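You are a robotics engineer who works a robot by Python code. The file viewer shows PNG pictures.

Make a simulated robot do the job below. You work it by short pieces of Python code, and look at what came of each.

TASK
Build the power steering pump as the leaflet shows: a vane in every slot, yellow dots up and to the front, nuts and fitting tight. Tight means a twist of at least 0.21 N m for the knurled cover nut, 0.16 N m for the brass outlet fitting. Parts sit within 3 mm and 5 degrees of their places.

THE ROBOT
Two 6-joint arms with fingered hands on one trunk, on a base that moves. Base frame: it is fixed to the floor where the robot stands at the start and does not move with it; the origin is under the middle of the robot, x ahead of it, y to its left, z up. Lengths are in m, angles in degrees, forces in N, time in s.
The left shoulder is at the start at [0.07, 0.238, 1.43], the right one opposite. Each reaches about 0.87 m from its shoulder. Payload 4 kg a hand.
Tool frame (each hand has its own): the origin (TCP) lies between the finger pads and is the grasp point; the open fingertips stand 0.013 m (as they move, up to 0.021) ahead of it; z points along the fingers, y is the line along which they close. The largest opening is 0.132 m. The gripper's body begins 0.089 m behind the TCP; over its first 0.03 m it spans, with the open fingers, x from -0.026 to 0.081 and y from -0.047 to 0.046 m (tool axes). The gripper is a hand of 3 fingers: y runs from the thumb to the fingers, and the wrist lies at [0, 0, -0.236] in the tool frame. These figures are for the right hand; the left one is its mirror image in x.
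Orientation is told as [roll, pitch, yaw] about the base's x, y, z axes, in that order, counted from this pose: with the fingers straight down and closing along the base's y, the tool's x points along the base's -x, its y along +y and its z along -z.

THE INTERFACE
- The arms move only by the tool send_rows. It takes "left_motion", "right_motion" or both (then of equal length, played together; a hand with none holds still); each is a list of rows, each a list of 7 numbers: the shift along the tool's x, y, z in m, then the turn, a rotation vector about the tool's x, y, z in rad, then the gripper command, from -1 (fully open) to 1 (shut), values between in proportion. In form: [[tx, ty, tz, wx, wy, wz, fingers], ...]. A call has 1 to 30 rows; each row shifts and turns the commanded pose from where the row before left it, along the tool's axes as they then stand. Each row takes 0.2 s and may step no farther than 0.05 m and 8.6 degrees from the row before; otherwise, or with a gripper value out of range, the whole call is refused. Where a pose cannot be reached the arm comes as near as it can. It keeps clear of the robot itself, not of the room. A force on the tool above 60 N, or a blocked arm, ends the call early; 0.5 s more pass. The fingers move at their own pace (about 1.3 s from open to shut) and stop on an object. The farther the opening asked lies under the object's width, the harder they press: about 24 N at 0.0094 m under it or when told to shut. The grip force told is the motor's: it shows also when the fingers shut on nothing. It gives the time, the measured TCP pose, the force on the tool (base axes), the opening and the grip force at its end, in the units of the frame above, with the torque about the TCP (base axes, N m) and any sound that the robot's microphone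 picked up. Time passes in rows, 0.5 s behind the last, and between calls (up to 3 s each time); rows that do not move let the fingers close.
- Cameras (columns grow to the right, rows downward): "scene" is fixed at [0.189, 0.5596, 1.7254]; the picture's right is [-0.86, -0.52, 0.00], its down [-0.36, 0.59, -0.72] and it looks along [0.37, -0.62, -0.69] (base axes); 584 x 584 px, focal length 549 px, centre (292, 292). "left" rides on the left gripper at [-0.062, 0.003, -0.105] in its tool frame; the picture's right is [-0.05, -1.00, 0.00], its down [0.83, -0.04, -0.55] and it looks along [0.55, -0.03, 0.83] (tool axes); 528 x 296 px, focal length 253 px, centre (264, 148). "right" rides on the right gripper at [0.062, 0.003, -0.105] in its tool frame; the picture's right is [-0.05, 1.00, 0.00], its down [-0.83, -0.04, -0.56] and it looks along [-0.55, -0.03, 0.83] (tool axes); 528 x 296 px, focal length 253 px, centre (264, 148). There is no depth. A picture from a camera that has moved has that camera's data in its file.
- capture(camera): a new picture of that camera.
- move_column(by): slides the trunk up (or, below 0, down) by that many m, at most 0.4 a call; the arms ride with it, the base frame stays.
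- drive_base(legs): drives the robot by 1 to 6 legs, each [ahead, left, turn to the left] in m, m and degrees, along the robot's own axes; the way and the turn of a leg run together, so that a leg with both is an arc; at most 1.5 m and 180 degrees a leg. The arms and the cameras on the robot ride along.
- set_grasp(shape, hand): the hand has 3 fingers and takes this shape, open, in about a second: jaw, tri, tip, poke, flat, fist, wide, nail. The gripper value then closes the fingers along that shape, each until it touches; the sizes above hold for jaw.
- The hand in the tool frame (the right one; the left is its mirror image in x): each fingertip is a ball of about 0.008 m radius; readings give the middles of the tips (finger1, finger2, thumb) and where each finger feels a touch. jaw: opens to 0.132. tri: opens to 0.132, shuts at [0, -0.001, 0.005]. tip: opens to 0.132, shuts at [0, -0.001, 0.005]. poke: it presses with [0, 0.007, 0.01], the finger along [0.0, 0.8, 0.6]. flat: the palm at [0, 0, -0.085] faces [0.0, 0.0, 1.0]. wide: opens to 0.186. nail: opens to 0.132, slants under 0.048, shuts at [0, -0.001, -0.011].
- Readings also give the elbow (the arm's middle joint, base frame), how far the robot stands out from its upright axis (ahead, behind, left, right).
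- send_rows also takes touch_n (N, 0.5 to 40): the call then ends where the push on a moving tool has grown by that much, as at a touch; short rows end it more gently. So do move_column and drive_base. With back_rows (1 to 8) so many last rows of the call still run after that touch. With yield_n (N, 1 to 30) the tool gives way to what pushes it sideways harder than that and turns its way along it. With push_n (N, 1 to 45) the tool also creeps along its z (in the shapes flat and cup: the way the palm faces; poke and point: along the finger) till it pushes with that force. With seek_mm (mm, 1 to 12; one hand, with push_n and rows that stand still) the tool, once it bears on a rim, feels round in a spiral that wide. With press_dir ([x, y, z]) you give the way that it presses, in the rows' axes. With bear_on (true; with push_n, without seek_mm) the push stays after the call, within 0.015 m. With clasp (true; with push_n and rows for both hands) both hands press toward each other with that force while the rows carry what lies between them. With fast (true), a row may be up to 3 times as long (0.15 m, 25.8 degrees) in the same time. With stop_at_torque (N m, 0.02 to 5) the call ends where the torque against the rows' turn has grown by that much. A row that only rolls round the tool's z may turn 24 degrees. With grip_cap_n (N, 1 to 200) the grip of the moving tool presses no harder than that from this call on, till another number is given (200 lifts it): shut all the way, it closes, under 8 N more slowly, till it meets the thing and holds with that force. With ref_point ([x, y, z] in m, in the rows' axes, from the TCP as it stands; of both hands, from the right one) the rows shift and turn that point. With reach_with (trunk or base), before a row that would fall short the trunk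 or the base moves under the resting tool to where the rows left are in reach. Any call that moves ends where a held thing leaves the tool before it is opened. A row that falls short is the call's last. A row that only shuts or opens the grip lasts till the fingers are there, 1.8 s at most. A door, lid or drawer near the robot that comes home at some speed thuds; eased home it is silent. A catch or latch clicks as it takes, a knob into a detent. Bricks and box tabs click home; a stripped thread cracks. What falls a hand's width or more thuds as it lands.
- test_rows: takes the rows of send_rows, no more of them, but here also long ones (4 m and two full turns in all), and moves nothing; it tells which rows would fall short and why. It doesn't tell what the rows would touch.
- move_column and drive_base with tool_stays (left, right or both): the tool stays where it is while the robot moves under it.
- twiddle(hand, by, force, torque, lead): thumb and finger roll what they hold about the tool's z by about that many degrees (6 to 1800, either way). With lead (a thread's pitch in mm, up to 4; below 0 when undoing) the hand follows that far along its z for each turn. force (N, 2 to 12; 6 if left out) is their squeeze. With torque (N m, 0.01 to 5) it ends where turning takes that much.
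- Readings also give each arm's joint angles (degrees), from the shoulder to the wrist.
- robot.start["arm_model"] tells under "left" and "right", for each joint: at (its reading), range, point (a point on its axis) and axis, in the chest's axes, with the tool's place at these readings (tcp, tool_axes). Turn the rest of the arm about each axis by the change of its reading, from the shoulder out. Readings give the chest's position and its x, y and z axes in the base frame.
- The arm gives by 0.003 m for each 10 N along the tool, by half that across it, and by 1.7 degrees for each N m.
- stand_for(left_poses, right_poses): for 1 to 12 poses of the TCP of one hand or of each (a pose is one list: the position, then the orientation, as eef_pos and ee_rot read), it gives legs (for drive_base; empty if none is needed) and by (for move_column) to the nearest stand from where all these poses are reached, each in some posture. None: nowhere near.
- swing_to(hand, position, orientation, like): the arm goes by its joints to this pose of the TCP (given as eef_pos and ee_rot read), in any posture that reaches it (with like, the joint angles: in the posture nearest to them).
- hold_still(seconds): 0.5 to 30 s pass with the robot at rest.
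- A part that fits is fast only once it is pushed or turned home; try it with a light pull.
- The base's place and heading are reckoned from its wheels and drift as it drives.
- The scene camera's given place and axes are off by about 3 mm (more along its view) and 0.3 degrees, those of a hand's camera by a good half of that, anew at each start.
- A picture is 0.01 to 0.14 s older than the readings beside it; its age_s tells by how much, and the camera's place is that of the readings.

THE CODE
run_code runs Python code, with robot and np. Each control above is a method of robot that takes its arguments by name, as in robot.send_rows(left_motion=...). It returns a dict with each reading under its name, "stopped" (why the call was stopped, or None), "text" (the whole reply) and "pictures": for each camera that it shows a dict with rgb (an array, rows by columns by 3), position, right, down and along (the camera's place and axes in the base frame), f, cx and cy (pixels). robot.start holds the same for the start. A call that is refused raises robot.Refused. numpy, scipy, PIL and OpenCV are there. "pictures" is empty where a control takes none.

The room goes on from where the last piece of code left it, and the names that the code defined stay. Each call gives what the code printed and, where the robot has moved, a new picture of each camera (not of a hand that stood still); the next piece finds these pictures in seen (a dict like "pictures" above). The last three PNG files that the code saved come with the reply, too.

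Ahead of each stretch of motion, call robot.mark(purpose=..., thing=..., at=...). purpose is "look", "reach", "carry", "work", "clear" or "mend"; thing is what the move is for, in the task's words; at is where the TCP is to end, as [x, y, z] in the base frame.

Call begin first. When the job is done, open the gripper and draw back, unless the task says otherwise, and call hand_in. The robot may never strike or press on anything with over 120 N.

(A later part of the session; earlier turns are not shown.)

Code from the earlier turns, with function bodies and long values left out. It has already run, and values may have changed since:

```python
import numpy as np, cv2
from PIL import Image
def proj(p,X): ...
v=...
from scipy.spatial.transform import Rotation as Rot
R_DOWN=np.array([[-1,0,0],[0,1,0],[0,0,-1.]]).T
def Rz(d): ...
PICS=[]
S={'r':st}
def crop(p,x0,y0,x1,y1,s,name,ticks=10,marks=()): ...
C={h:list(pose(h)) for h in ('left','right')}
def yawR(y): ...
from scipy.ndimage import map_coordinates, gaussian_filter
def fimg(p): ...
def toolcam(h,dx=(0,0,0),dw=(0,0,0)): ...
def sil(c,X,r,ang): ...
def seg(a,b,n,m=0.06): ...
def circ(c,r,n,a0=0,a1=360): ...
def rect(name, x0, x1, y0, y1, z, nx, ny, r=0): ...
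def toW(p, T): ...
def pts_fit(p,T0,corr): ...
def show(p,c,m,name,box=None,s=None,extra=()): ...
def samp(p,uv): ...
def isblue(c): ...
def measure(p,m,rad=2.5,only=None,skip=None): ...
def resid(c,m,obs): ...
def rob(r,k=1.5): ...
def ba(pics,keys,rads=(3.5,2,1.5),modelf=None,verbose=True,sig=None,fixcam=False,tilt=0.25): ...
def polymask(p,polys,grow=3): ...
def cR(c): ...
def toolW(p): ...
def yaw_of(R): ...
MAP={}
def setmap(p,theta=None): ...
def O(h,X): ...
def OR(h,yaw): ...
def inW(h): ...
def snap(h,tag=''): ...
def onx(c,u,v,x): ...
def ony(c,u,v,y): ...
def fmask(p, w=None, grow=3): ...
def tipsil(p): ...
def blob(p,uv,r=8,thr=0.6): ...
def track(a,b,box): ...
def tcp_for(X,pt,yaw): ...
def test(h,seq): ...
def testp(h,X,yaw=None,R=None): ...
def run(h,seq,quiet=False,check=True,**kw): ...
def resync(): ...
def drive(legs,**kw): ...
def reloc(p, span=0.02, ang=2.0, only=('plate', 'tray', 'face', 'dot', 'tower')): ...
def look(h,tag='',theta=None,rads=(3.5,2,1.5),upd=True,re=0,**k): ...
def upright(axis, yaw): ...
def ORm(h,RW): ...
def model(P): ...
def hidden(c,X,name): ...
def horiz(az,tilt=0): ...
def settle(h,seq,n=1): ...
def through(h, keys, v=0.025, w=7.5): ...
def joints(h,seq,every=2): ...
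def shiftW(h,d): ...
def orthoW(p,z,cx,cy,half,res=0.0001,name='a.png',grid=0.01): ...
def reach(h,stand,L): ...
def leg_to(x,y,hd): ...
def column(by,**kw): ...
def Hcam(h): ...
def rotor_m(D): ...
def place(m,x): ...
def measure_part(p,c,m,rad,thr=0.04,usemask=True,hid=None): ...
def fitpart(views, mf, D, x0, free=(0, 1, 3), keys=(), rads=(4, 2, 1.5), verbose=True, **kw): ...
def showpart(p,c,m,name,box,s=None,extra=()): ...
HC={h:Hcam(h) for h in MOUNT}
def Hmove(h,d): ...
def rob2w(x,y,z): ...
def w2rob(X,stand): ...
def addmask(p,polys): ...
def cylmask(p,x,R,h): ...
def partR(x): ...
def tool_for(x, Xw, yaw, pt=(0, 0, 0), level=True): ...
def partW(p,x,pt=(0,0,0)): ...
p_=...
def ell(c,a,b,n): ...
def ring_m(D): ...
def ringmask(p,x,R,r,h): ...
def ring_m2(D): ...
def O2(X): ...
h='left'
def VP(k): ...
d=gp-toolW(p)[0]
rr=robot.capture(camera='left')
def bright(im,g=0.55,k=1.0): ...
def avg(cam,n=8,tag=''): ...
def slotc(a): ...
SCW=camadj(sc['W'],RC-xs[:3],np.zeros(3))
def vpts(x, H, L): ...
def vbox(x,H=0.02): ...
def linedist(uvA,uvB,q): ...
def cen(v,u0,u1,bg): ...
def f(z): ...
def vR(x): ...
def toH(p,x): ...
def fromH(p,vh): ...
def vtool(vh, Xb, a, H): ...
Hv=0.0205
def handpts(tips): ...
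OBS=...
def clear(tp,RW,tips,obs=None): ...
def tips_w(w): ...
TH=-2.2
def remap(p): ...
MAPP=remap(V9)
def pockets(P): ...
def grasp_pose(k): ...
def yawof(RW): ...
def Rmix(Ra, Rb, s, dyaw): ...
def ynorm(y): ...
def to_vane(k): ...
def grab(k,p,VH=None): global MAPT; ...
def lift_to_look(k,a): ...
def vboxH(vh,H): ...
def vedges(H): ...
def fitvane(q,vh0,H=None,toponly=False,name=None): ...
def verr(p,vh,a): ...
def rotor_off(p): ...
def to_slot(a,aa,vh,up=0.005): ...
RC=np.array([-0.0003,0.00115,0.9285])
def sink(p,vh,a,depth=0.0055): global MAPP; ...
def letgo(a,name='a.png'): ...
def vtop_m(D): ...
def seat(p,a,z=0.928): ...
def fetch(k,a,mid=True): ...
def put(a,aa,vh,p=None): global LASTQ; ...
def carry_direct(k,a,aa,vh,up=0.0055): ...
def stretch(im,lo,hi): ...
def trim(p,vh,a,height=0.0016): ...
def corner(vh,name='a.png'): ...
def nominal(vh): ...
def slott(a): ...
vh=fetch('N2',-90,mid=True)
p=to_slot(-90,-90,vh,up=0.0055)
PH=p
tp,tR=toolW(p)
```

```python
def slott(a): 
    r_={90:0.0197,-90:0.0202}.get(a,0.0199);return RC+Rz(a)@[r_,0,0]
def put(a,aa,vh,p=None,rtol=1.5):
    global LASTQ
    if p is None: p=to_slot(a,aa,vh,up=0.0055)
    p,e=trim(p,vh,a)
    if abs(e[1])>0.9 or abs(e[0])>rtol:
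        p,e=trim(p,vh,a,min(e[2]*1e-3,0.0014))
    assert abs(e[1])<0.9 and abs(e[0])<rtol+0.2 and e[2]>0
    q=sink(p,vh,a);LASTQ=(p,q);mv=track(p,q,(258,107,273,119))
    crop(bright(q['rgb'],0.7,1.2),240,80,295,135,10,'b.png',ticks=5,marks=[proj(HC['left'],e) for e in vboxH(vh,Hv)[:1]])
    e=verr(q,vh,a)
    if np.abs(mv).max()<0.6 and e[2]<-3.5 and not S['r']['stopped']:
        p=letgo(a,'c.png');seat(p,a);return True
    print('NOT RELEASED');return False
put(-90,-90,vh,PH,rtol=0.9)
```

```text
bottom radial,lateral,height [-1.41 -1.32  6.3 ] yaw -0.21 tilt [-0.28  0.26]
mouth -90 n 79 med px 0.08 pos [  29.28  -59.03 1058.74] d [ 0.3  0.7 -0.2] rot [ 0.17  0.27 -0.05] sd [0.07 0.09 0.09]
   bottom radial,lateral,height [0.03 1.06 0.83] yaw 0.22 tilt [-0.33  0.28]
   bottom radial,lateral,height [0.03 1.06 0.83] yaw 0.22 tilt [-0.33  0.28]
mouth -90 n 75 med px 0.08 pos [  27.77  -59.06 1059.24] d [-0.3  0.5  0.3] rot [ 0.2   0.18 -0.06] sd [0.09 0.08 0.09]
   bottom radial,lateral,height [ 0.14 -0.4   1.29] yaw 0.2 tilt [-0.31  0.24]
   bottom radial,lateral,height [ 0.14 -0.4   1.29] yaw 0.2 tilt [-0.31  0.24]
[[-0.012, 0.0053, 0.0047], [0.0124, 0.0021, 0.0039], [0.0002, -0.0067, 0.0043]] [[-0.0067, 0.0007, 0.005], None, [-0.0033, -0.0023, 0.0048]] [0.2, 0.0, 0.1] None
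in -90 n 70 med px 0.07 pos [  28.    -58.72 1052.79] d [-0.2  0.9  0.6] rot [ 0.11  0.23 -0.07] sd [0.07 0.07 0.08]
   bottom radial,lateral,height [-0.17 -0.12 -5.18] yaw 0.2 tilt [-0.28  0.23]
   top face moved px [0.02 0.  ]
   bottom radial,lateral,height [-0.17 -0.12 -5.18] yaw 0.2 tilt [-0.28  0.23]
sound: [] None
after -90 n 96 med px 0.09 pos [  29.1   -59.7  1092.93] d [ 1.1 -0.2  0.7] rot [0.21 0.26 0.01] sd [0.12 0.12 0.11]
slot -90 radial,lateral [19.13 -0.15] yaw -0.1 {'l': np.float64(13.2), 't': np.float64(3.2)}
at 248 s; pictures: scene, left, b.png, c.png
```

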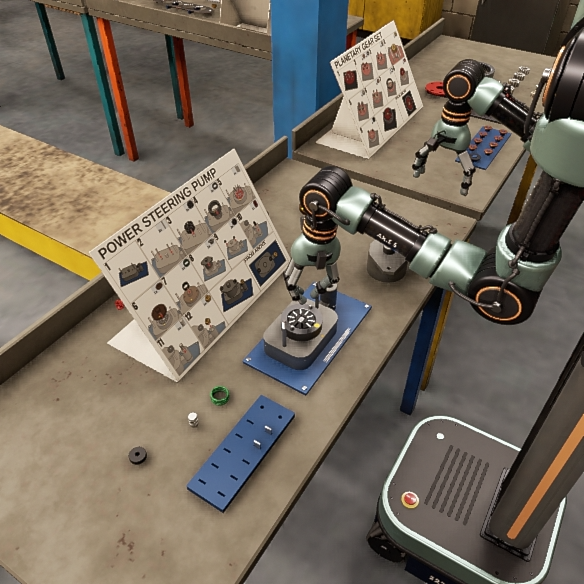

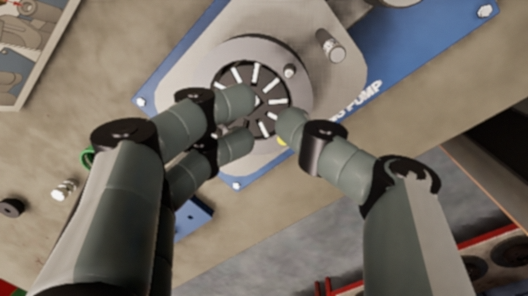

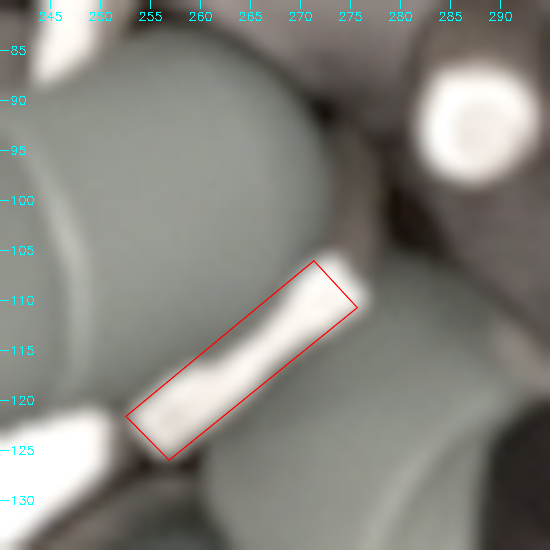

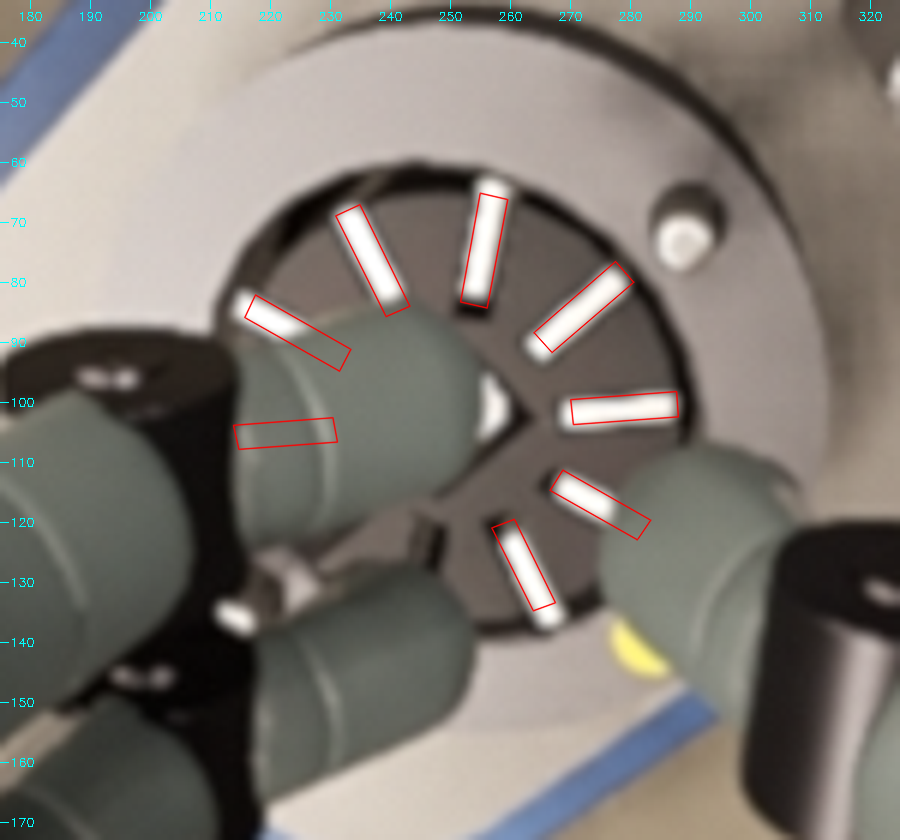

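```python
def slott(a): 
    r_={90:0.0199,-90:0.0202}.get(a,0.0199);return RC+Rz(a)@[r_,0,0]
def vclear(tp,RW,vh):
    X=tp+(RW@R_DOWN@np.concatenate(vboxH(vh,Hv)).T).T;res=[]
    for n in('studL','studR','dwlL','dwlR'):
        x,y,r_,z=OBS[n];res.append(np.hypot(np.maximum(np.hypot(X[:,0]-x,X[:,1]-y)-r_,0),np.maximum(X[:,2]-z,0)).min())
    return round(min(res)*1000,1)
def to_slot(a,aa,vh,up=0.005):
    tp,RW=vtool(vh,slott(a)+[0,0,up],aa,Hv);Ra=C[h][1];MAP[h]=MAPP;Rb=ORm(h,RW);dy=ynorm(yawof(Rb))-ynorm(yawof(Ra))
    k0=np.array([-0.028,0.06,1.01]);k1=np.r_[tp[0]-0.005,tp[1]+0.006,1.0];k2=tp+[0,0,0.022]
    keys=[(O(h,k0),Rmix(Ra,Rb,0.5,dy)),(O(h,k1),Rmix(Ra,Rb,0.95,dy)),(O(h,k2),Rb),(O(h,tp),Rb)]
    seq=settle(h,through(h,keys,v=0.022,w=8),1);tips=S['r']['left_fingertips']
    cl=min(min(clear(Rz(-TH)@(s[0]-MAPP[1]),Rz(-TH)@s[1],tips).values()) for s in seq);cv=min(vclear(Rz(-TH)@(s[0]-MAPP[1]),Rz(-TH)@s[1],vh) for s in seq)
    print('rows',len(seq),'least clearance',cl,cv);assert cl>4 and cv>4
    r=run(h,seq,quiet=True);print(r['left_fingertips'],r.get('left_touch'),r['stopped'])
    p=look(h,'over %d'%a,upd=False);verr(p,vh,a);rotor_off(p);return p
vh=fetch('N1',90,mid=True)
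p=to_slot(90,90,vh,up=0.0055);PH=p;corner(vh,'b.png')
tp,tR=toolW(p);print(clear(tp-[0,0,0.011],tR,S['r']['left_fingertips']),clear(tp-[0,0,0.011],tR,tips_w(0.01)))
```

```text
rows 14 least clearance 19.2
t 251.6 left [0.5207 0.1491 0.9074] [3.8, -3.7, -138.0] F [-0.1, -0.3, 0.3] T [-0.01, 0.03, 0.02] w 0.0098 g 0.1 stop: None
   meas-cmd mm [-1.  -0.5  0.3] deg [0.2  0.02 0.32] q [-4.6, 42.0, 0.0, 76.2, 48.9, -76.3, -57.6]
hover N1 n 71 med px 0.16 pos [-107.48  229.95 1014.75] d [-1.2  1.3 -0.9] rot [ 0.09 -0.09 -0.05] sd [0.38 0.21 0.26]
tool err [-1.   1.4 -0.8] [-0.1621  0.2445  0.2868]
at N1 n 74 med px 0.16 pos [-106.96  227.76  998.09] d [-0.7 -0.9  0.9] rot [ 0.15 -0.03 -0.  ] sd [0.29 0.18 0.22]
tool err [-0.62 -0.64  1.54]
t 254.0 left [0.5221 0.148  0.8885] [3.8, -3.7, -138.0] F [-0.2, 0.1, -1.2] T [0.01, 0.02, -0.02] w 0.0001 g 3.7 stop: None
   meas-cmd mm [-1.2 -0.8  0.6] deg [0.2  0.02 0.32] q [-2.7, 39.4, 0.0, 72.4, 46.7, -74.9, -59.8]
[[-0.0122, 0.0069, 0.0044], [0.0117, 0.0039, 0.0056], [0.0005, -0.007, 0.0028]] [[-0.0074, 0.0007, 0.0034], None, [-0.0037, -0.0024, 0.0038]]
held N1 n 64 med px 0.22 pos [-105.68  228.16  996.85] d [-0.  -1.2  1.2] rot [ 0.11 -0.05 -0.02] sd [0.32 0.21 0.25]
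tool err [ 0.72 -0.33  0.29]
pick [ 6.48 -0.19 -1.73] [  5.2   -1.53 -22.15]
t 256.5 left [ 0.5462 -0.0073  1.0076] [3.7, -3.6, -138.0] F [0.0, -0.2, 0.3] T [-0.03, 0.01, 0.04] w 0.0001 g 4.1 stop: None
   meas-cmd mm [-1.5 -0.3  1. ] deg [0.34 0.01 0.32] q [-2.5, 29.3, 0.0, 106.7, 35.3, -101.3, -37.4]
[[-0.0122, 0.0069, 0.0044], [0.0119, 0.0031, 0.0038], [0.0005, -0.007, 0.0028]] [[-0.0071, 0.0012, 0.0045], None, [-0.002, -0.0012, 0.0048]]
vane in hand [ 5.75 -0.13 -1.73] [ -5.3  -1.7 -43.1] bottom [  4.89  -1.92 -22.14] edges 20 / 20 rms px 0.30
rows 15 least clearance 12.5 5.8
[[-0.0122, 0.0069, 0.0044], [0.0119, 0.0031, 0.0038], [0.0005, -0.007, 0.0028]] [[-0.0069, 0.0005, 0.0037], None, [-0.0019, -0.0013, 0.0048]] None
over 90 n 83 med px 0.12 pos [ -28.81   58.5  1065.26] d [ 0.3 -2.3  1.1] rot [ 0.01 -0.13 -0.01] sd [0.09 0.08 0.08]
   bottom radial,lateral,height [-2.16 -0.67  6.68] yaw -0.04 tilt [-0.2  -0.23]
   rotor seen at [1.32 1.95] ring [-0.03  0.37]
{'dwlL': np.float64(8.8), 'dwlR': np.float64(22.5), 'studL': np.float64(24.0), 'studR': np.float64(32.0), 'ring': np.float64(5.8), 'shaft': np.float64(3.8), 'tower': np.float64(79.3), 'face': np.float64(26.6)} {'dwlL': np.float64(7.7), 'dwlR': np.float64(17.2), 'studL': np.float64(24.3), 'studR': np.float64(28.6), 'ring': np.float64(4.6), 'shaft': np.float64(3.2), 'tower': np.float64(73.7), 'face': np.float64(25.4)}
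at 260 s; pictures: scene, left, a.png, b.png
```

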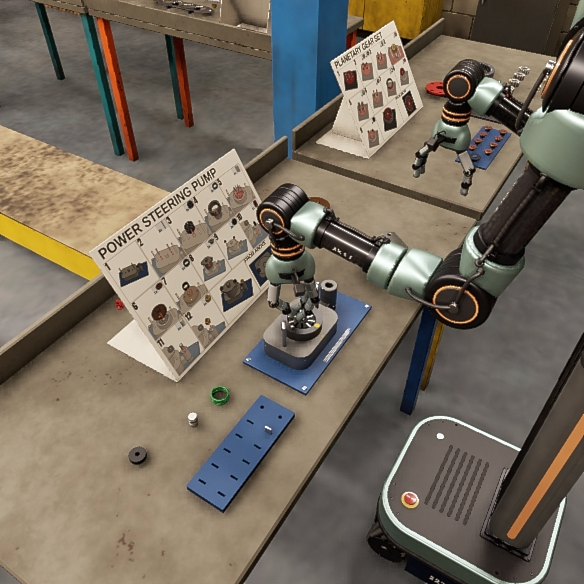

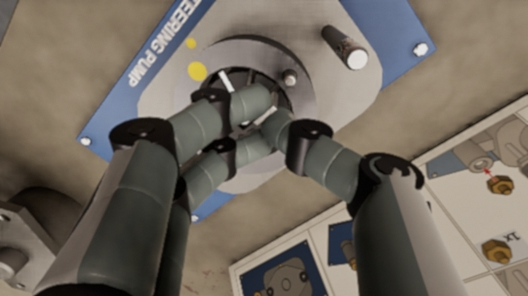

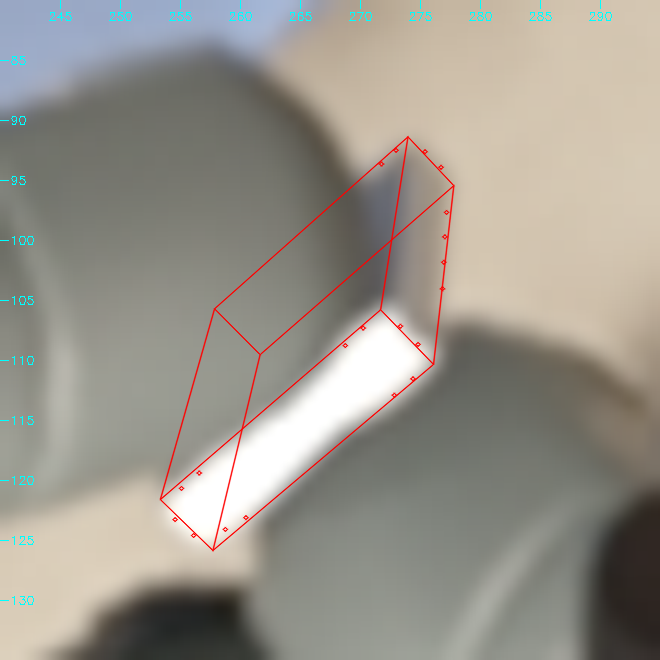

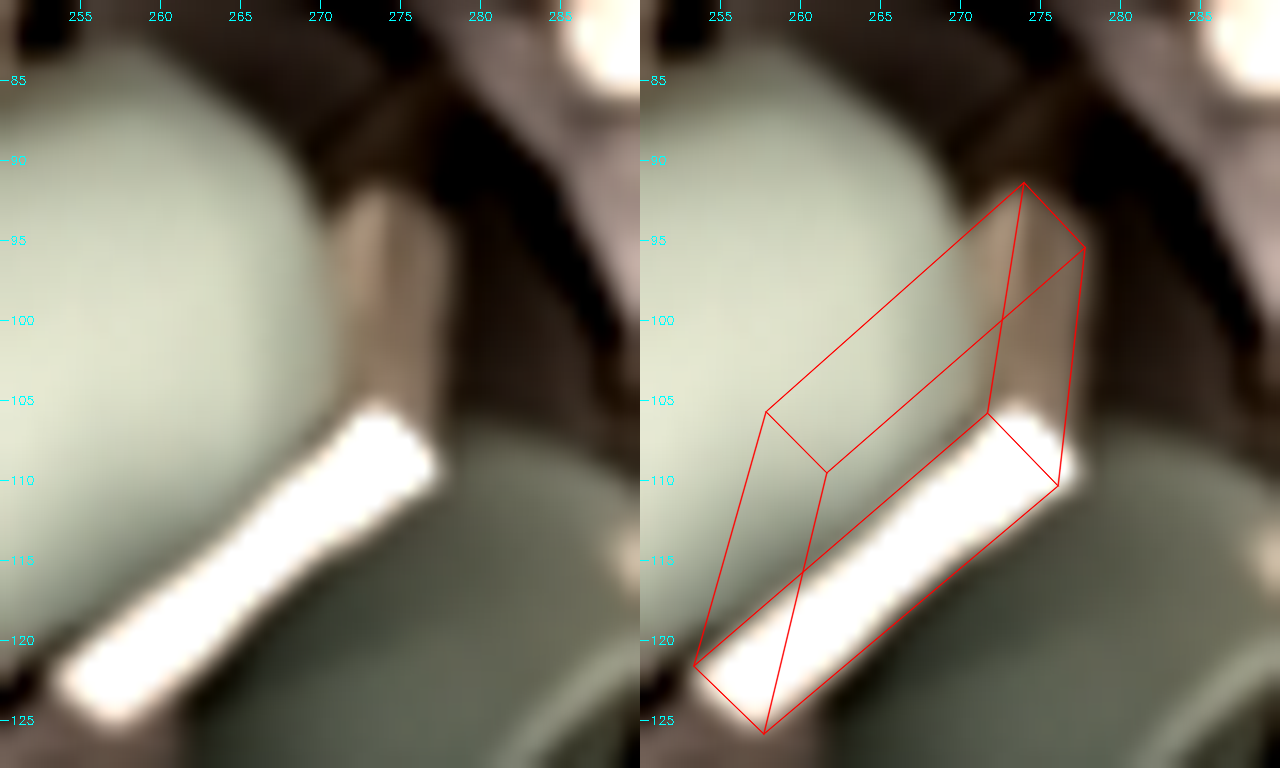

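```python
def prof(p,a,z,lat=0.0,r0=0.009,r1=0.032):
    rr=np.arange(r0,r1,0.0001);out=0
    for l in(-0.0008,0,0.0008):
        X=RC*[1,1,0]+np.stack([rr,rr*0+l+lat,rr*0+z],1)@Rz(a).T;uv=proj(p['W'],X);im=(np.array(p['rgb'],float).mean(-1)/255)**1.6
        out=out+map_coordinates(im,[uv[:,1]-.5,uv[:,0]-.5],order=3)/3
    return rr,out
import matplotlib
tags=['after 18','after 54','after -18','R17']
rows=[]
for t in tags:
    p_=[q for q in PICS if q.get('tag')==t][-1];rr,v=prof(p_,90,0.9285);d=np.gradient(v)
    i0=np.argmin(np.where((rr>0.011)&(rr<0.0145),d,9));i1=np.argmax(np.where((rr>0.025)&(rr<0.029),d,-9))
    rr2,v2=prof(p_,-90,0.9285);d2=np.gradient(v2);j0=np.argmin(np.where((rr>0.011)&(rr<0.0145),d2,9));j1=np.argmax(np.where((rr>0.025)&(rr<0.029),d2,-9))
    print(t,'+90',rr[i0].round(4),rr[i1].round(4),'-90',rr[j0].round(4),rr[j1].round(4))
    if t!='R17':
        for a in (-54,162,-126):
            rr,v=prof(p_,a,0.928);d=np.gradient(v);print('     vane',a,rr[np.argmax(np.where(rr<0.018,d,-9))].round(4),rr[np.argmin(np.where(rr>0.023,d,9))].round(4))
rr,v=prof(PH,90,0.9285,lat=0.0012);d=np.gradient(v);print('now',rr[np.argmax(np.where((rr>0.025)&(rr<0.029),d,-9))])
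p_=[q for q in PICS if q.get('tag')=='after -18'][-1]
im=orthoW(p_,0.9285,0,0.001,0.036,0.00006,'a.png')
```

```text
Traceback (most recent call last):
  File "code119", line 7, in <module>
    import matplotlib
ModuleNotFoundError: No module named 'matplotlib'
at 260 s; pictures: none, as the robot has not moved
```

```python
tags=['after 18','after 54','after -18','R17']
for t in tags:
    p_=[q for q in PICS if q.get('tag')==t][-1];rr,v=prof(p_,90,0.9285);d=np.gradient(v)
    i0=np.argmin(np.where((rr>0.011)&(rr<0.0145),d,9));i1=np.argmax(np.where((rr>0.025)&(rr<0.029),d,-9))
    rr2,v2=prof(p_,-90,0.9285);d2=np.gradient(v2);j0=np.argmin(np.where((rr>0.011)&(rr<0.0145),d2,9));j1=np.argmax(np.where((rr>0.025)&(rr<0.029),d2,-9))
    print(t,'+90',rr[i0].round(4),rr[i1].round(4),'-90',rr[j0].round(4),rr[j1].round(4))
    if t!='R17':
        for a in (-54,162,-126):
            rr,v=prof(p_,a,0.928);d=np.gradient(v);print('     vane',a,rr[np.argmax(np.where(rr<0.018,d,-9))].round(4),rr[np.argmin(np.where(rr>0.023,d,9))].round(4))
rr,v=prof(PH,90,0.9285,lat=-0.0012);d=np.gradient(v);print('now',rr[np.argmax(np.where((rr>0.025)&(rr<0.029),d,-9))])
p_=[q for q in PICS if q.get('tag')=='after -18'][-1]
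im=orthoW(p_,0.9285,0,0.001,0.036,0.00006,'a.png')
```

```text
after 18 +90 0.0124 0.0265 -90 0.0124 0.0281
     vane -54 0.015 0.0277
     vane 162 0.0156 0.0283
     vane -126 0.0129 0.0257
after 54 +90 0.0122 0.0264 -90 0.0125 0.0277
     vane -54 0.015 0.0278
     vane 162 0.0157 0.0285
     vane -126 0.0129 0.0257
after -18 +90 0.0122 0.0271 -90 0.0124 0.0283
     vane -54 0.0149 0.0278
     vane 162 0.0156 0.0282
     vane -126 0.0129 0.0256
R17 +90 0.012 0.0266 -90 0.0127 0.0273
now 0.02649999999999989
at 260 s; pictures: a.png
```

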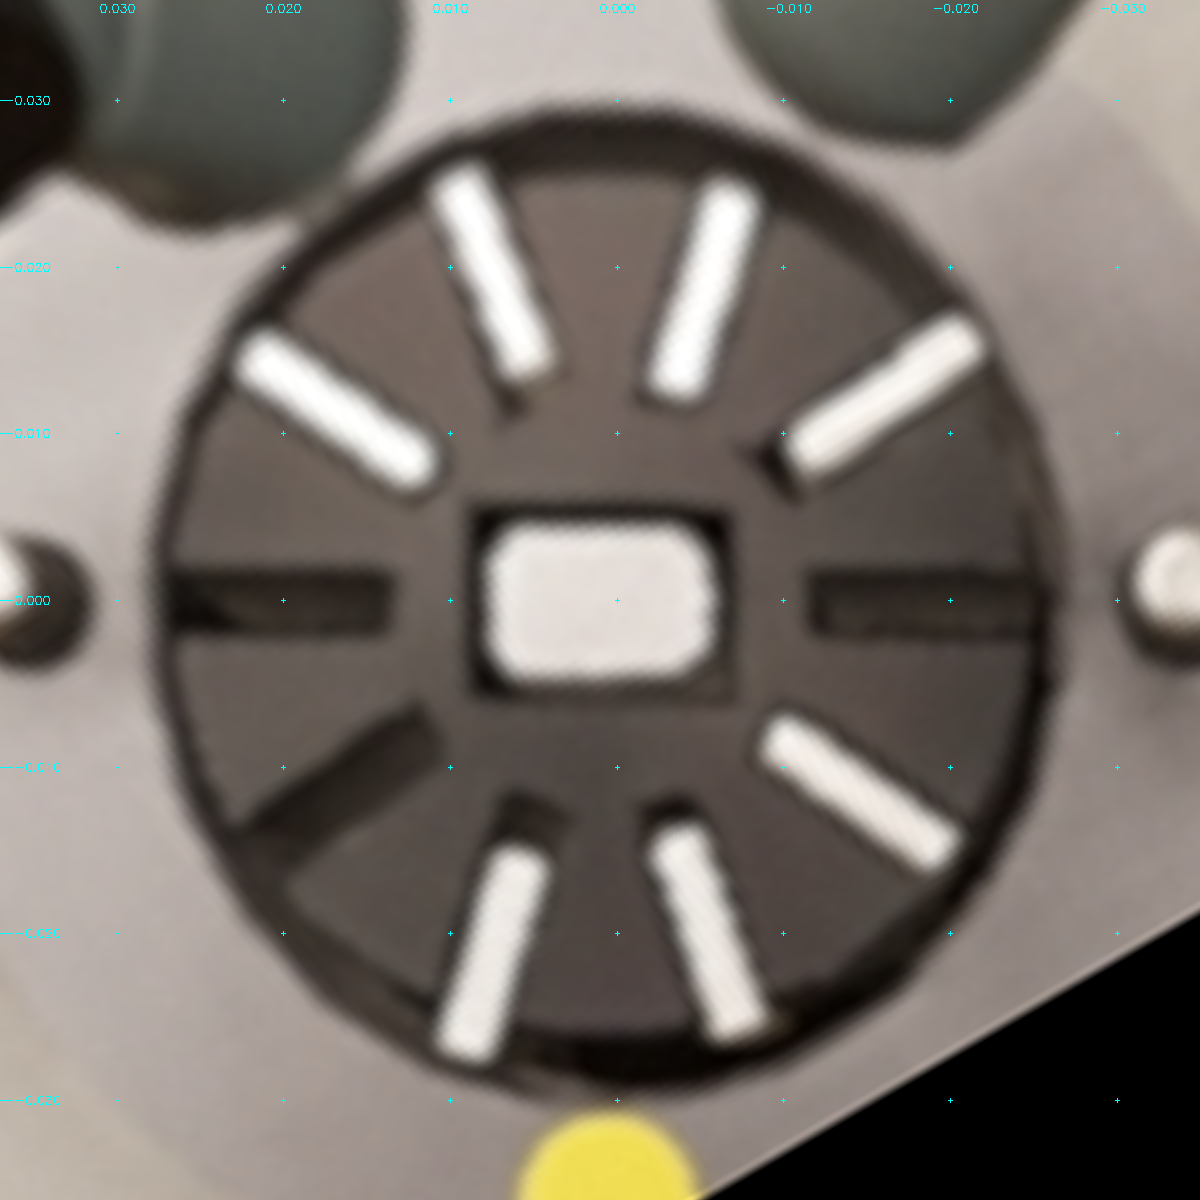

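```python
def slott(a): 
    r_={90:0.01975,-90:0.0202}.get(a,0.0197);return RC+Rz(a)@[r_,0,0]
p,e=trim(PH,vh,90,0.0018)
if abs(e[1])>0.7 or abs(e[0])>0.5:
    p,e=trim(p,vh,90,0.0012)
PH=p;corner(vh,'b.png')
```

```text
bottom radial,lateral,height [-2.01 -0.67  6.68] yaw -0.04 tilt [-0.2  -0.23]
mouth 90 n 88 med px 0.11 pos [ -28.88   60.73 1059.51] d [ 1.1 -1.9  0.2] rot [-0.02 -0.16  0.1 ] sd [0.09 0.07 0.07]
   bottom radial,lateral,height [ 0.37 -0.89  0.95] yaw 0.06 tilt [-0.3  -0.27]
   bottom radial,lateral,height [ 0.37 -0.89  0.95] yaw 0.06 tilt [-0.3  -0.27]
mouth 90 n 86 med px 0.11 pos [ -30.12   60.54 1059.69] d [ 0.8 -1.7  0.2] rot [-0.01 -0.2  -0.02] sd [0.09 0.07 0.07]
   bottom radial,lateral,height [0.18 0.27 1.15] yaw 0.05 tilt [-0.34 -0.28]
at 261 s; pictures: scene, left, b.png
```

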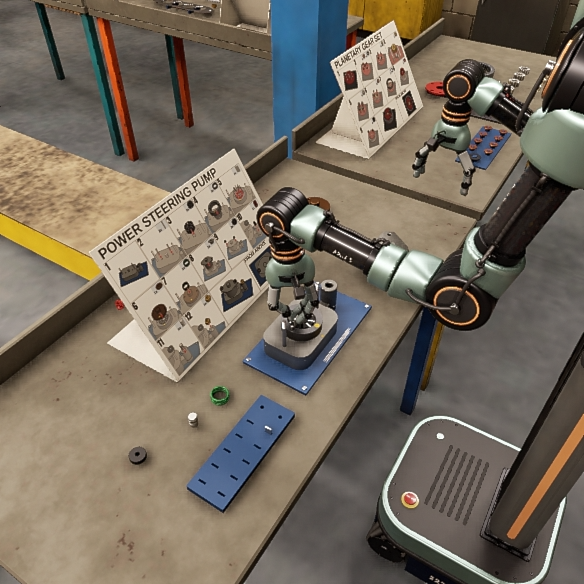

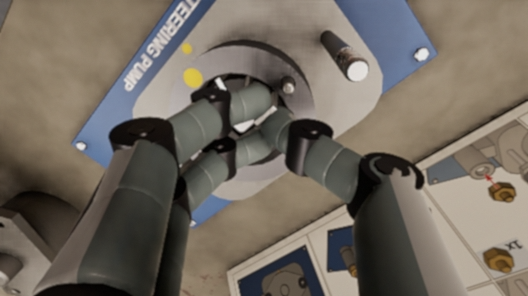

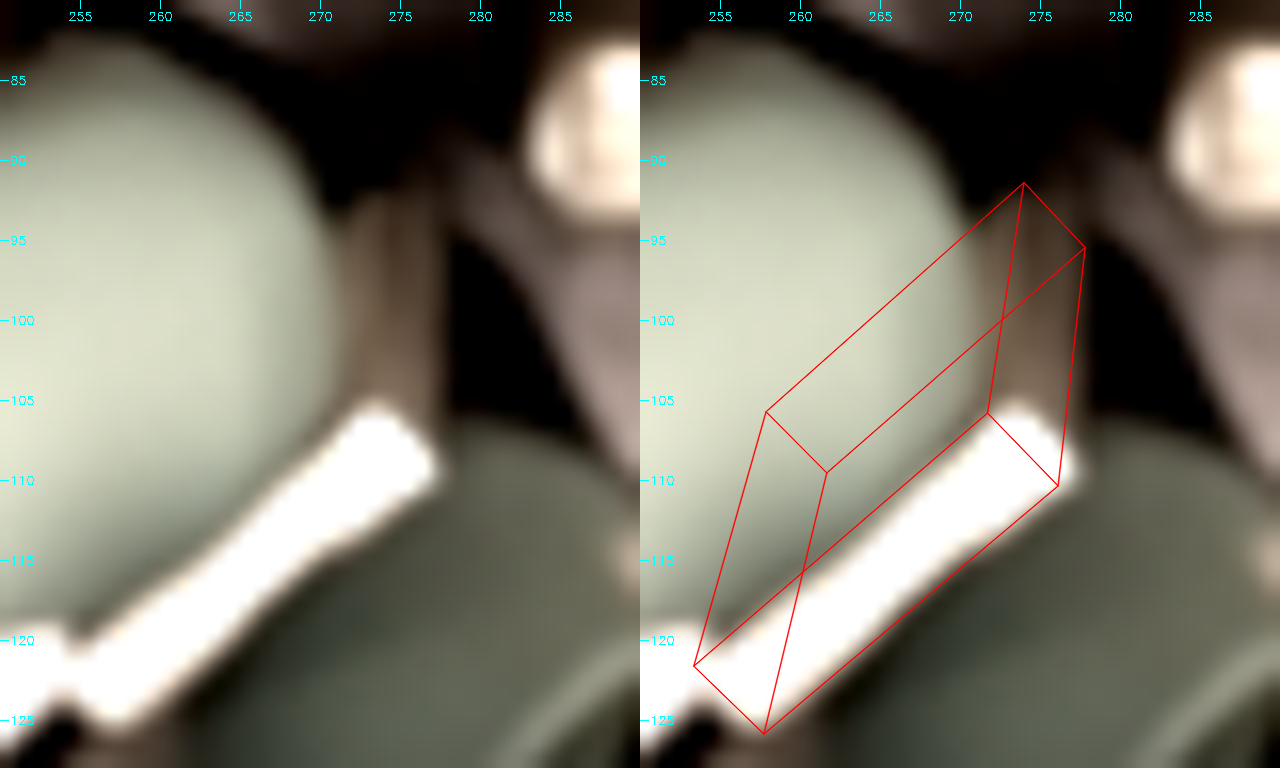

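```python
def finish(a,vh,p,box=(258,107,273,119)):
    global LASTQ
    q=sink(p,vh,a);LASTQ=(p,q);mv=track(p,q,box);print('moved',mv)
    crop(bright(q['rgb'],0.7,1.2),240,80,295,150,10,'b.png',ticks=5,marks=[proj(HC['left'],e) for e in vboxH(vh,Hv)[:1]])
    e=verr(q,vh,a)
    if np.abs(mv).max()<0.6 and e[2]<-3.5 and not S['r']['stopped']:
        p=letgo(a,'c.png');seat(p,a);return True
    print('NOT RELEASED');return False
finish(90,vh,PH)
```

```text
bottom radial,lateral,height [0.18 0.27 1.15] yaw 0.05 tilt [-0.34 -0.28]
[[-0.0122, 0.0069, 0.0044], [0.0119, 0.0031, 0.0038], [0.0005, -0.007, 0.0028]] [[-0.0071, 0.0011, 0.0043], None, [-0.0027, -0.0001, 0.0058]] [0.8, 0.8, 0.2] None
in 90 n 83 med px 0.12 pos [ -31.46   60.03 1053.03] d [-0.8 -2.   0.2] rot [-0.03 -0.2  -0.01] sd [0.09 0.07 0.07]
   bottom radial,lateral,height [-0.36  1.6  -5.5 ] yaw 0.05 tilt [-0.34 -0.26]
   top face moved px [-0.69  0.47]
moved [-0.88  0.65]
   bottom radial,lateral,height [-0.36  1.6  -5.5 ] yaw 0.05 tilt [-0.34 -0.26]
NOT RELEASED
at 262 s; pictures: scene, left, b.png
```

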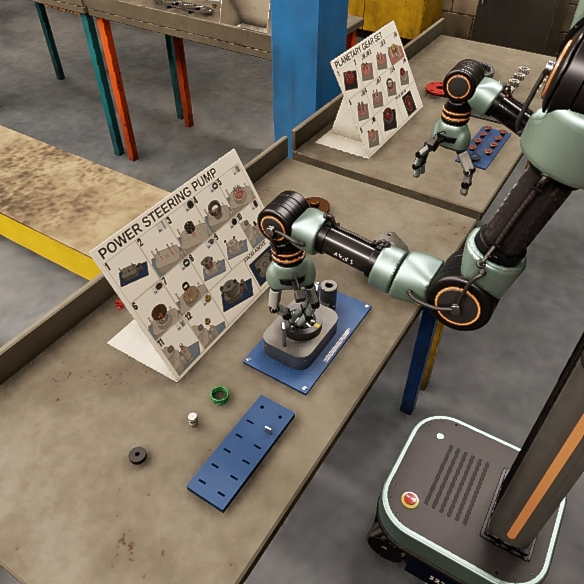

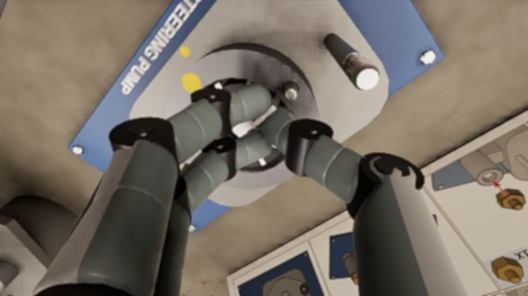

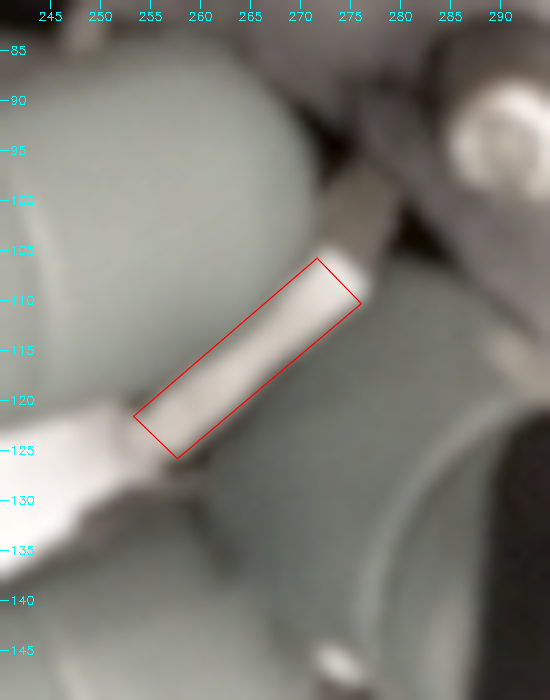

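```python
c1=shiftW(h,Rz(90)@np.array([0.0002,-0.0012,-0.0003]))
r=run(h,[(c1,C[h][1],1.0)]*2,quiet=True)
q=look(h,'in 90b',upd=False);e=verr(q,vh,90);print(track(PH,q,(258,107,273,119)),r['left_ft_force'])
crop(bright(q['rgb'],0.7,1.2),240,80,295,150,10,'b.png',ticks=5,marks=[proj(HC['left'],e) for e in vboxH(vh,Hv)[:1]])
if abs(e[1])<0.9 and e[2]<-4:
    p=letgo(90,'c.png');seat(p,90)
```

```text
in 90b n 83 med px 0.12 pos [ -29.58   60.36 1052.09] d [-0.1 -1.9 -0.5] rot [-0.   -0.2  -0.02] sd [0.08 0.07 0.07]
   bottom radial,lateral,height [ 0.02 -0.27 -6.46] yaw 0.04 tilt [-0.34 -0.29]
[-0.17  0.04] [-0.5, 0.9, 0.6]
sound: [] None
after 90 n 92 med px 0.10 pos [ -29.61   61.07 1091.24] d [ 0.  -1.1 -1.3] rot [-0.08 -0.12  0.01] sd [0.11 0.1  0.09]
slot 90 radial,lateral [18.77 -0.3 ] yaw -0.4 {'l': np.float64(13.0), 't': np.float64(3.1)}
at 265 s; pictures: scene, left, b.png, c.png
```

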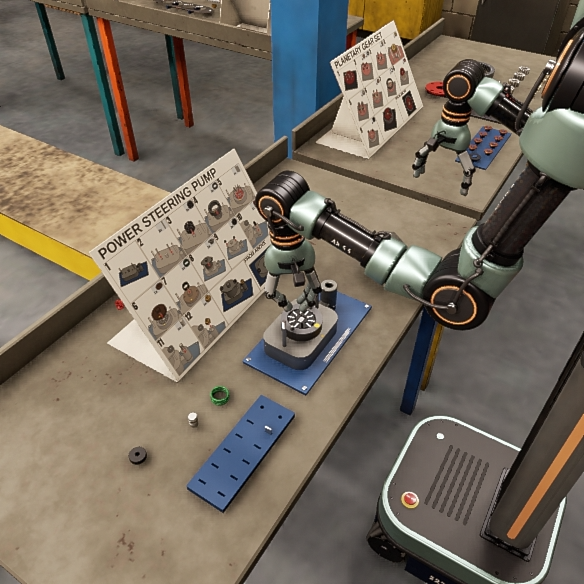

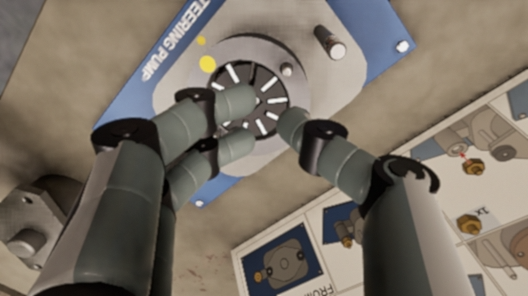

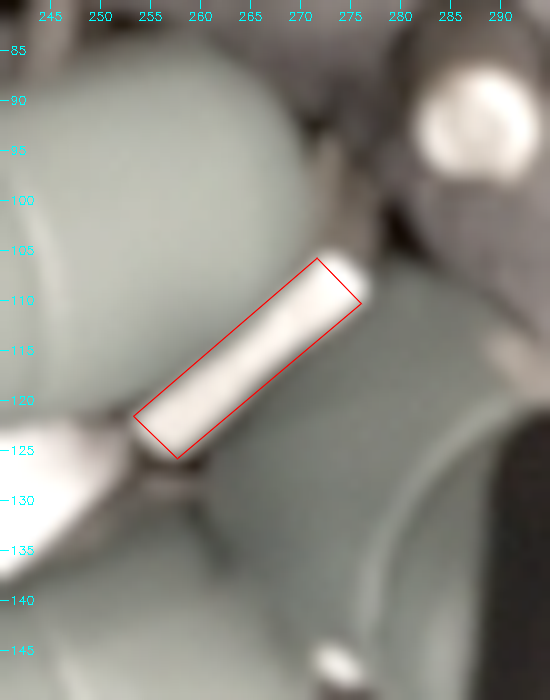

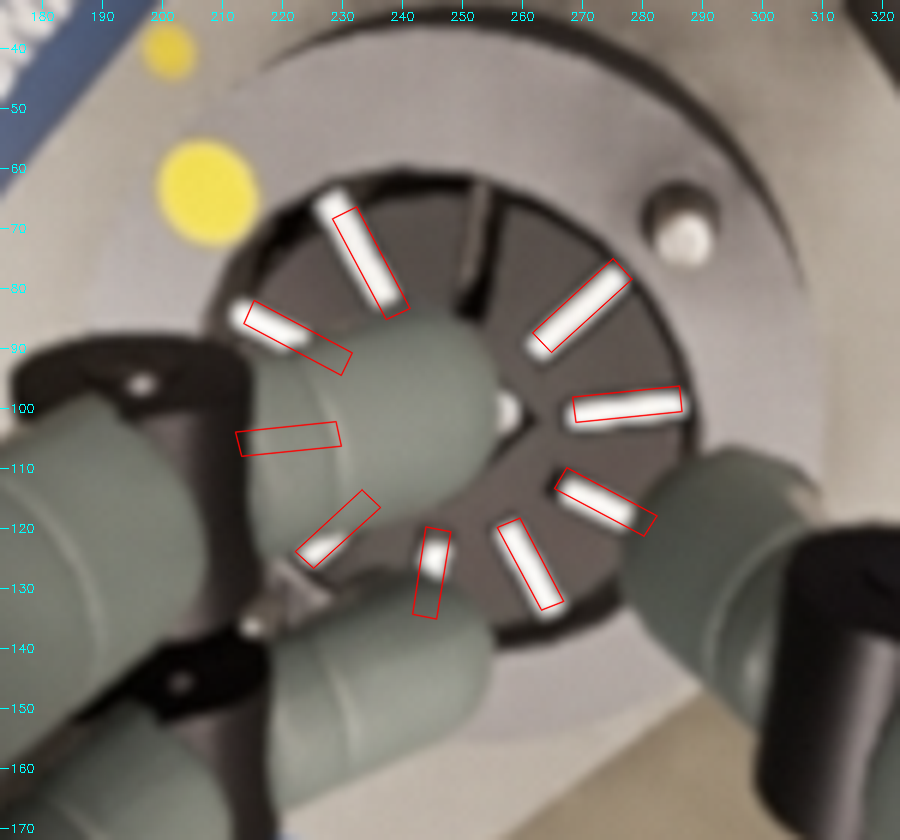

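```python
VL=0.013
VH0=(np.array([-0.0061,0.0005,-0.0015]),Rz(44)@Rot.from_euler('x',-5.6,degrees=True).as_matrix())
t_,R_=vtool(VH0,slott(126)-[0,0,0.006],306,Hv);print(ynorm(yawof(R_)),clear(t_,R_,[[-0.012,0.004,0.005],[0.012,0.006,0.005],[0,-0.006,0.0037]]),clear(t_,R_,tips_w(0.01)))
p=to_vane('N0');pa,pb=grab('N0',p);t=S['r'].get('left_touch')
assert t and t[1] is not None and t[2] is not None,'no pinch'
vh=toH(pb,np.r_[VP('N0'),180,0,0]);print('pick',(vh[0]*1000).round(2),((vh[0]+vh[1]@[0,0,-Hv])*1000).round(2))
crop(bright(pb['rgb'],0.7,1.2),235,100,290,160,14,'a.png',ticks=5,marks=[proj(HC['left'],e) for e in vboxH(vh,Hv)[:1]])
```

```text
-97.86304321607776 {'dwlL': np.float64(3.9), 'dwlR': np.float64(20.8), 'studL': np.float64(29.0), 'studR': np.float64(38.6), 'ring': np.float64(2.2), 'shaft': np.float64(0.5), 'tower': np.float64(81.1), 'face': np.float64(23.0)} {'dwlL': np.float64(4.1), 'dwlR': np.float64(19.5), 'studL': np.float64(29.9), 'studR': np.float64(39.5), 'ring': np.float64(2.6), 'shaft': np.float64(0.6), 'tower': np.float64(80.5), 'face': np.float64(23.4)}
rows 10 least clearance 16.1
t 267.1 left [0.5135 0.1149 0.9071] [3.8, 3.8, 134.1] F [0.9, 0.7, -0.5] T [-0.02, -0.01, 0.02] w 0.0084 g 0.1 stop: None
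   meas-cmd mm [ 0.3 -0.5  0.5] deg [ 0.23 -0.11  0.18] q [-8.1, 40.1, 0.0, 83.3, 46.5, -77.3, -140.6]
hover N0 n 98 med px 0.22 pos [-121.03  276.7  1006.36] d [-2.1  0.  -1.6] rot [-0.46 -0.42  0.  ] sd [0.2  0.14 0.18]
tool err [-1.32 -0.76 -0.83] [-0.1907  0.5304  0.1666]
at N0 n 87 med px 0.21 pos [-119.03  277.61  989.16] d [-0.1  0.7 -0.1] rot [-0.37 -0.42 -0.05] sd [0.15 0.11 0.15]
tool err [0.65 0.01 1.02]
t 269.4 left [0.5136 0.1151 0.8877] [3.8, 3.7, 134.1] F [0.1, 0.8, 0.1] T [-0.03, 0.0, -0.02] w 0.0001 g 4.5 stop: None
   meas-cmd mm [-0.3 -1.  -0.2] deg [ 0.3  -0.04  0.18] q [-6.4, 37.7, 0.0, 79.3, 44.5, -75.8, -143.1]
[[-0.0118, 0.0051, 0.004], [0.012, 0.0064, 0.0048], [0.0001, -0.0061, 0.0032]] [None, [0.0071, 0.0018, 0.0036], [0.0028, -0.0004, 0.0032]]
held N0 n 80 med px 0.23 pos [-119.78  277.26  987.94] d [-0.3  0.7 -0.6] rot [-0.54 -0.51 -0.05] sd [0.16 0.11 0.17]
tool err [-0.08 -0.27 -0.22]
pick [-5.97  0.28 -1.31] [ -4.38  -1.09 -21.7 ]
at 269 s; pictures: scene, left, a.png
```

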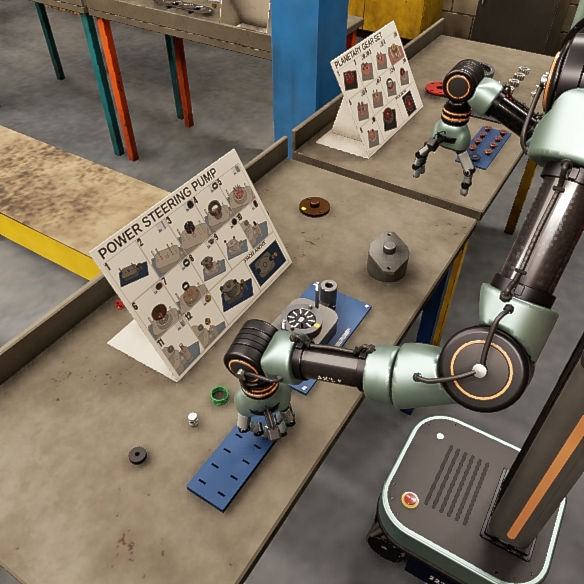

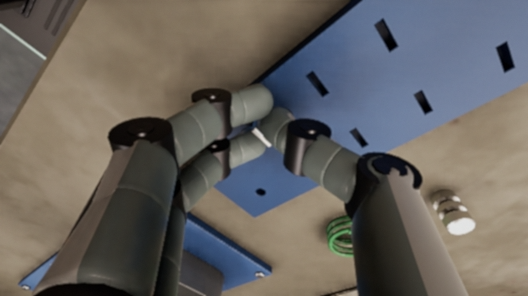

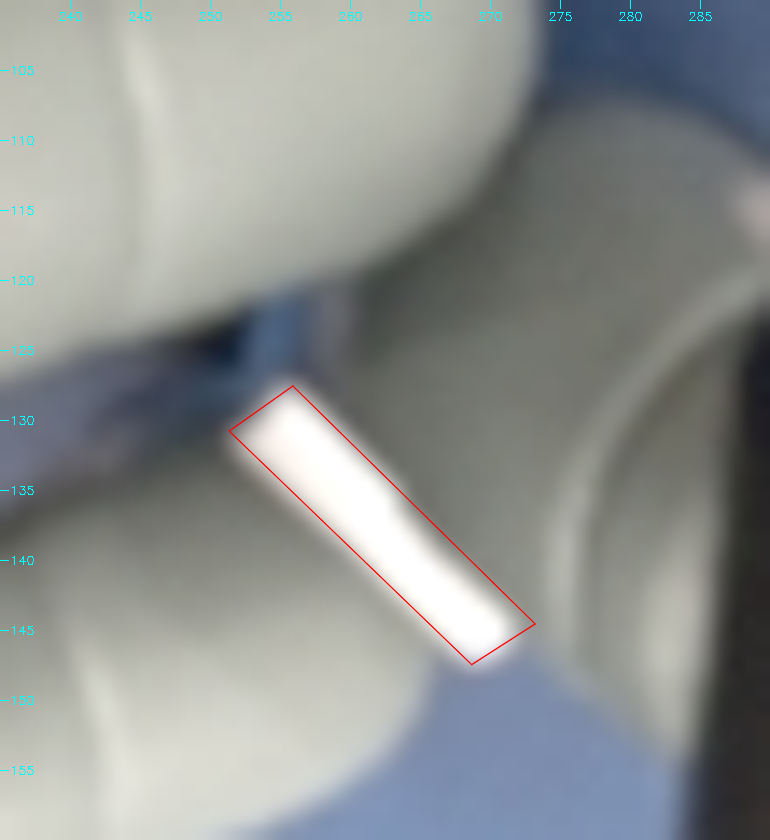

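```python
OBS['shaft']=(0,0.0011,0.008,0.9285)
p=carry_direct('N0',126,306,vh,up=0.0065)
vh=(vh[0],Rz(Rot.from_matrix(vh[1]).as_euler('xyz',degrees=True)[2])@Rot.from_euler('x',-5.7,degrees=True).as_matrix())
vh=fitvane(p,vh,toponly=True);verr(p,vh,126);PH=p
crop(bright(p['rgb'],0.7,1.2),235,100,290,160,14,'a.png',ticks=5,marks=[proj(HC['left'],e) for e in vboxH(vh,Hv)])
S_=avg('scene',8);x_=fromH(p,vh)
A=crop(np.clip(S_['rgb']*1.6,0,255),290,303,315,335,26,None,ticks=5);B=crop(np.clip(S_['rgb']*1.6,0,255),290,303,315,335,26,None,ticks=5,marks=[proj(SCW,e) for e in vbox(x_,Hv)]);Image.fromarray(np.hstack([A,B])).save('b.png')
```

```text
rows 23 least clearance 11.2
[[-0.0131, 0.0048, 0.0055], [0.0121, 0.0056, 0.0054], [0.0003, -0.0059, 0.0045]] [None, [0.0072, 0.0014, 0.005], [0.0025, -0.0013, 0.0036]] None
over 126 n 164 med px 0.21 pos [ -24.9   -52.58 1058.92] d [0.9 2.5 1.8] rot [ 0.1  -0.05  0.04] sd [0.12 0.11 0.08]
vane in hand [-6.1   0.3  -1.31] [-5.7 -0.2 42.5] bottom [ -4.66  -1.16 -21.71] edges 11 / 12 rms px 0.67
   bottom radial,lateral,height [ 1.96 -2.45  8.46] yaw -1.27 tilt [0.06 0.75]
at 274 s; pictures: scene, left, a.png, b.png
```

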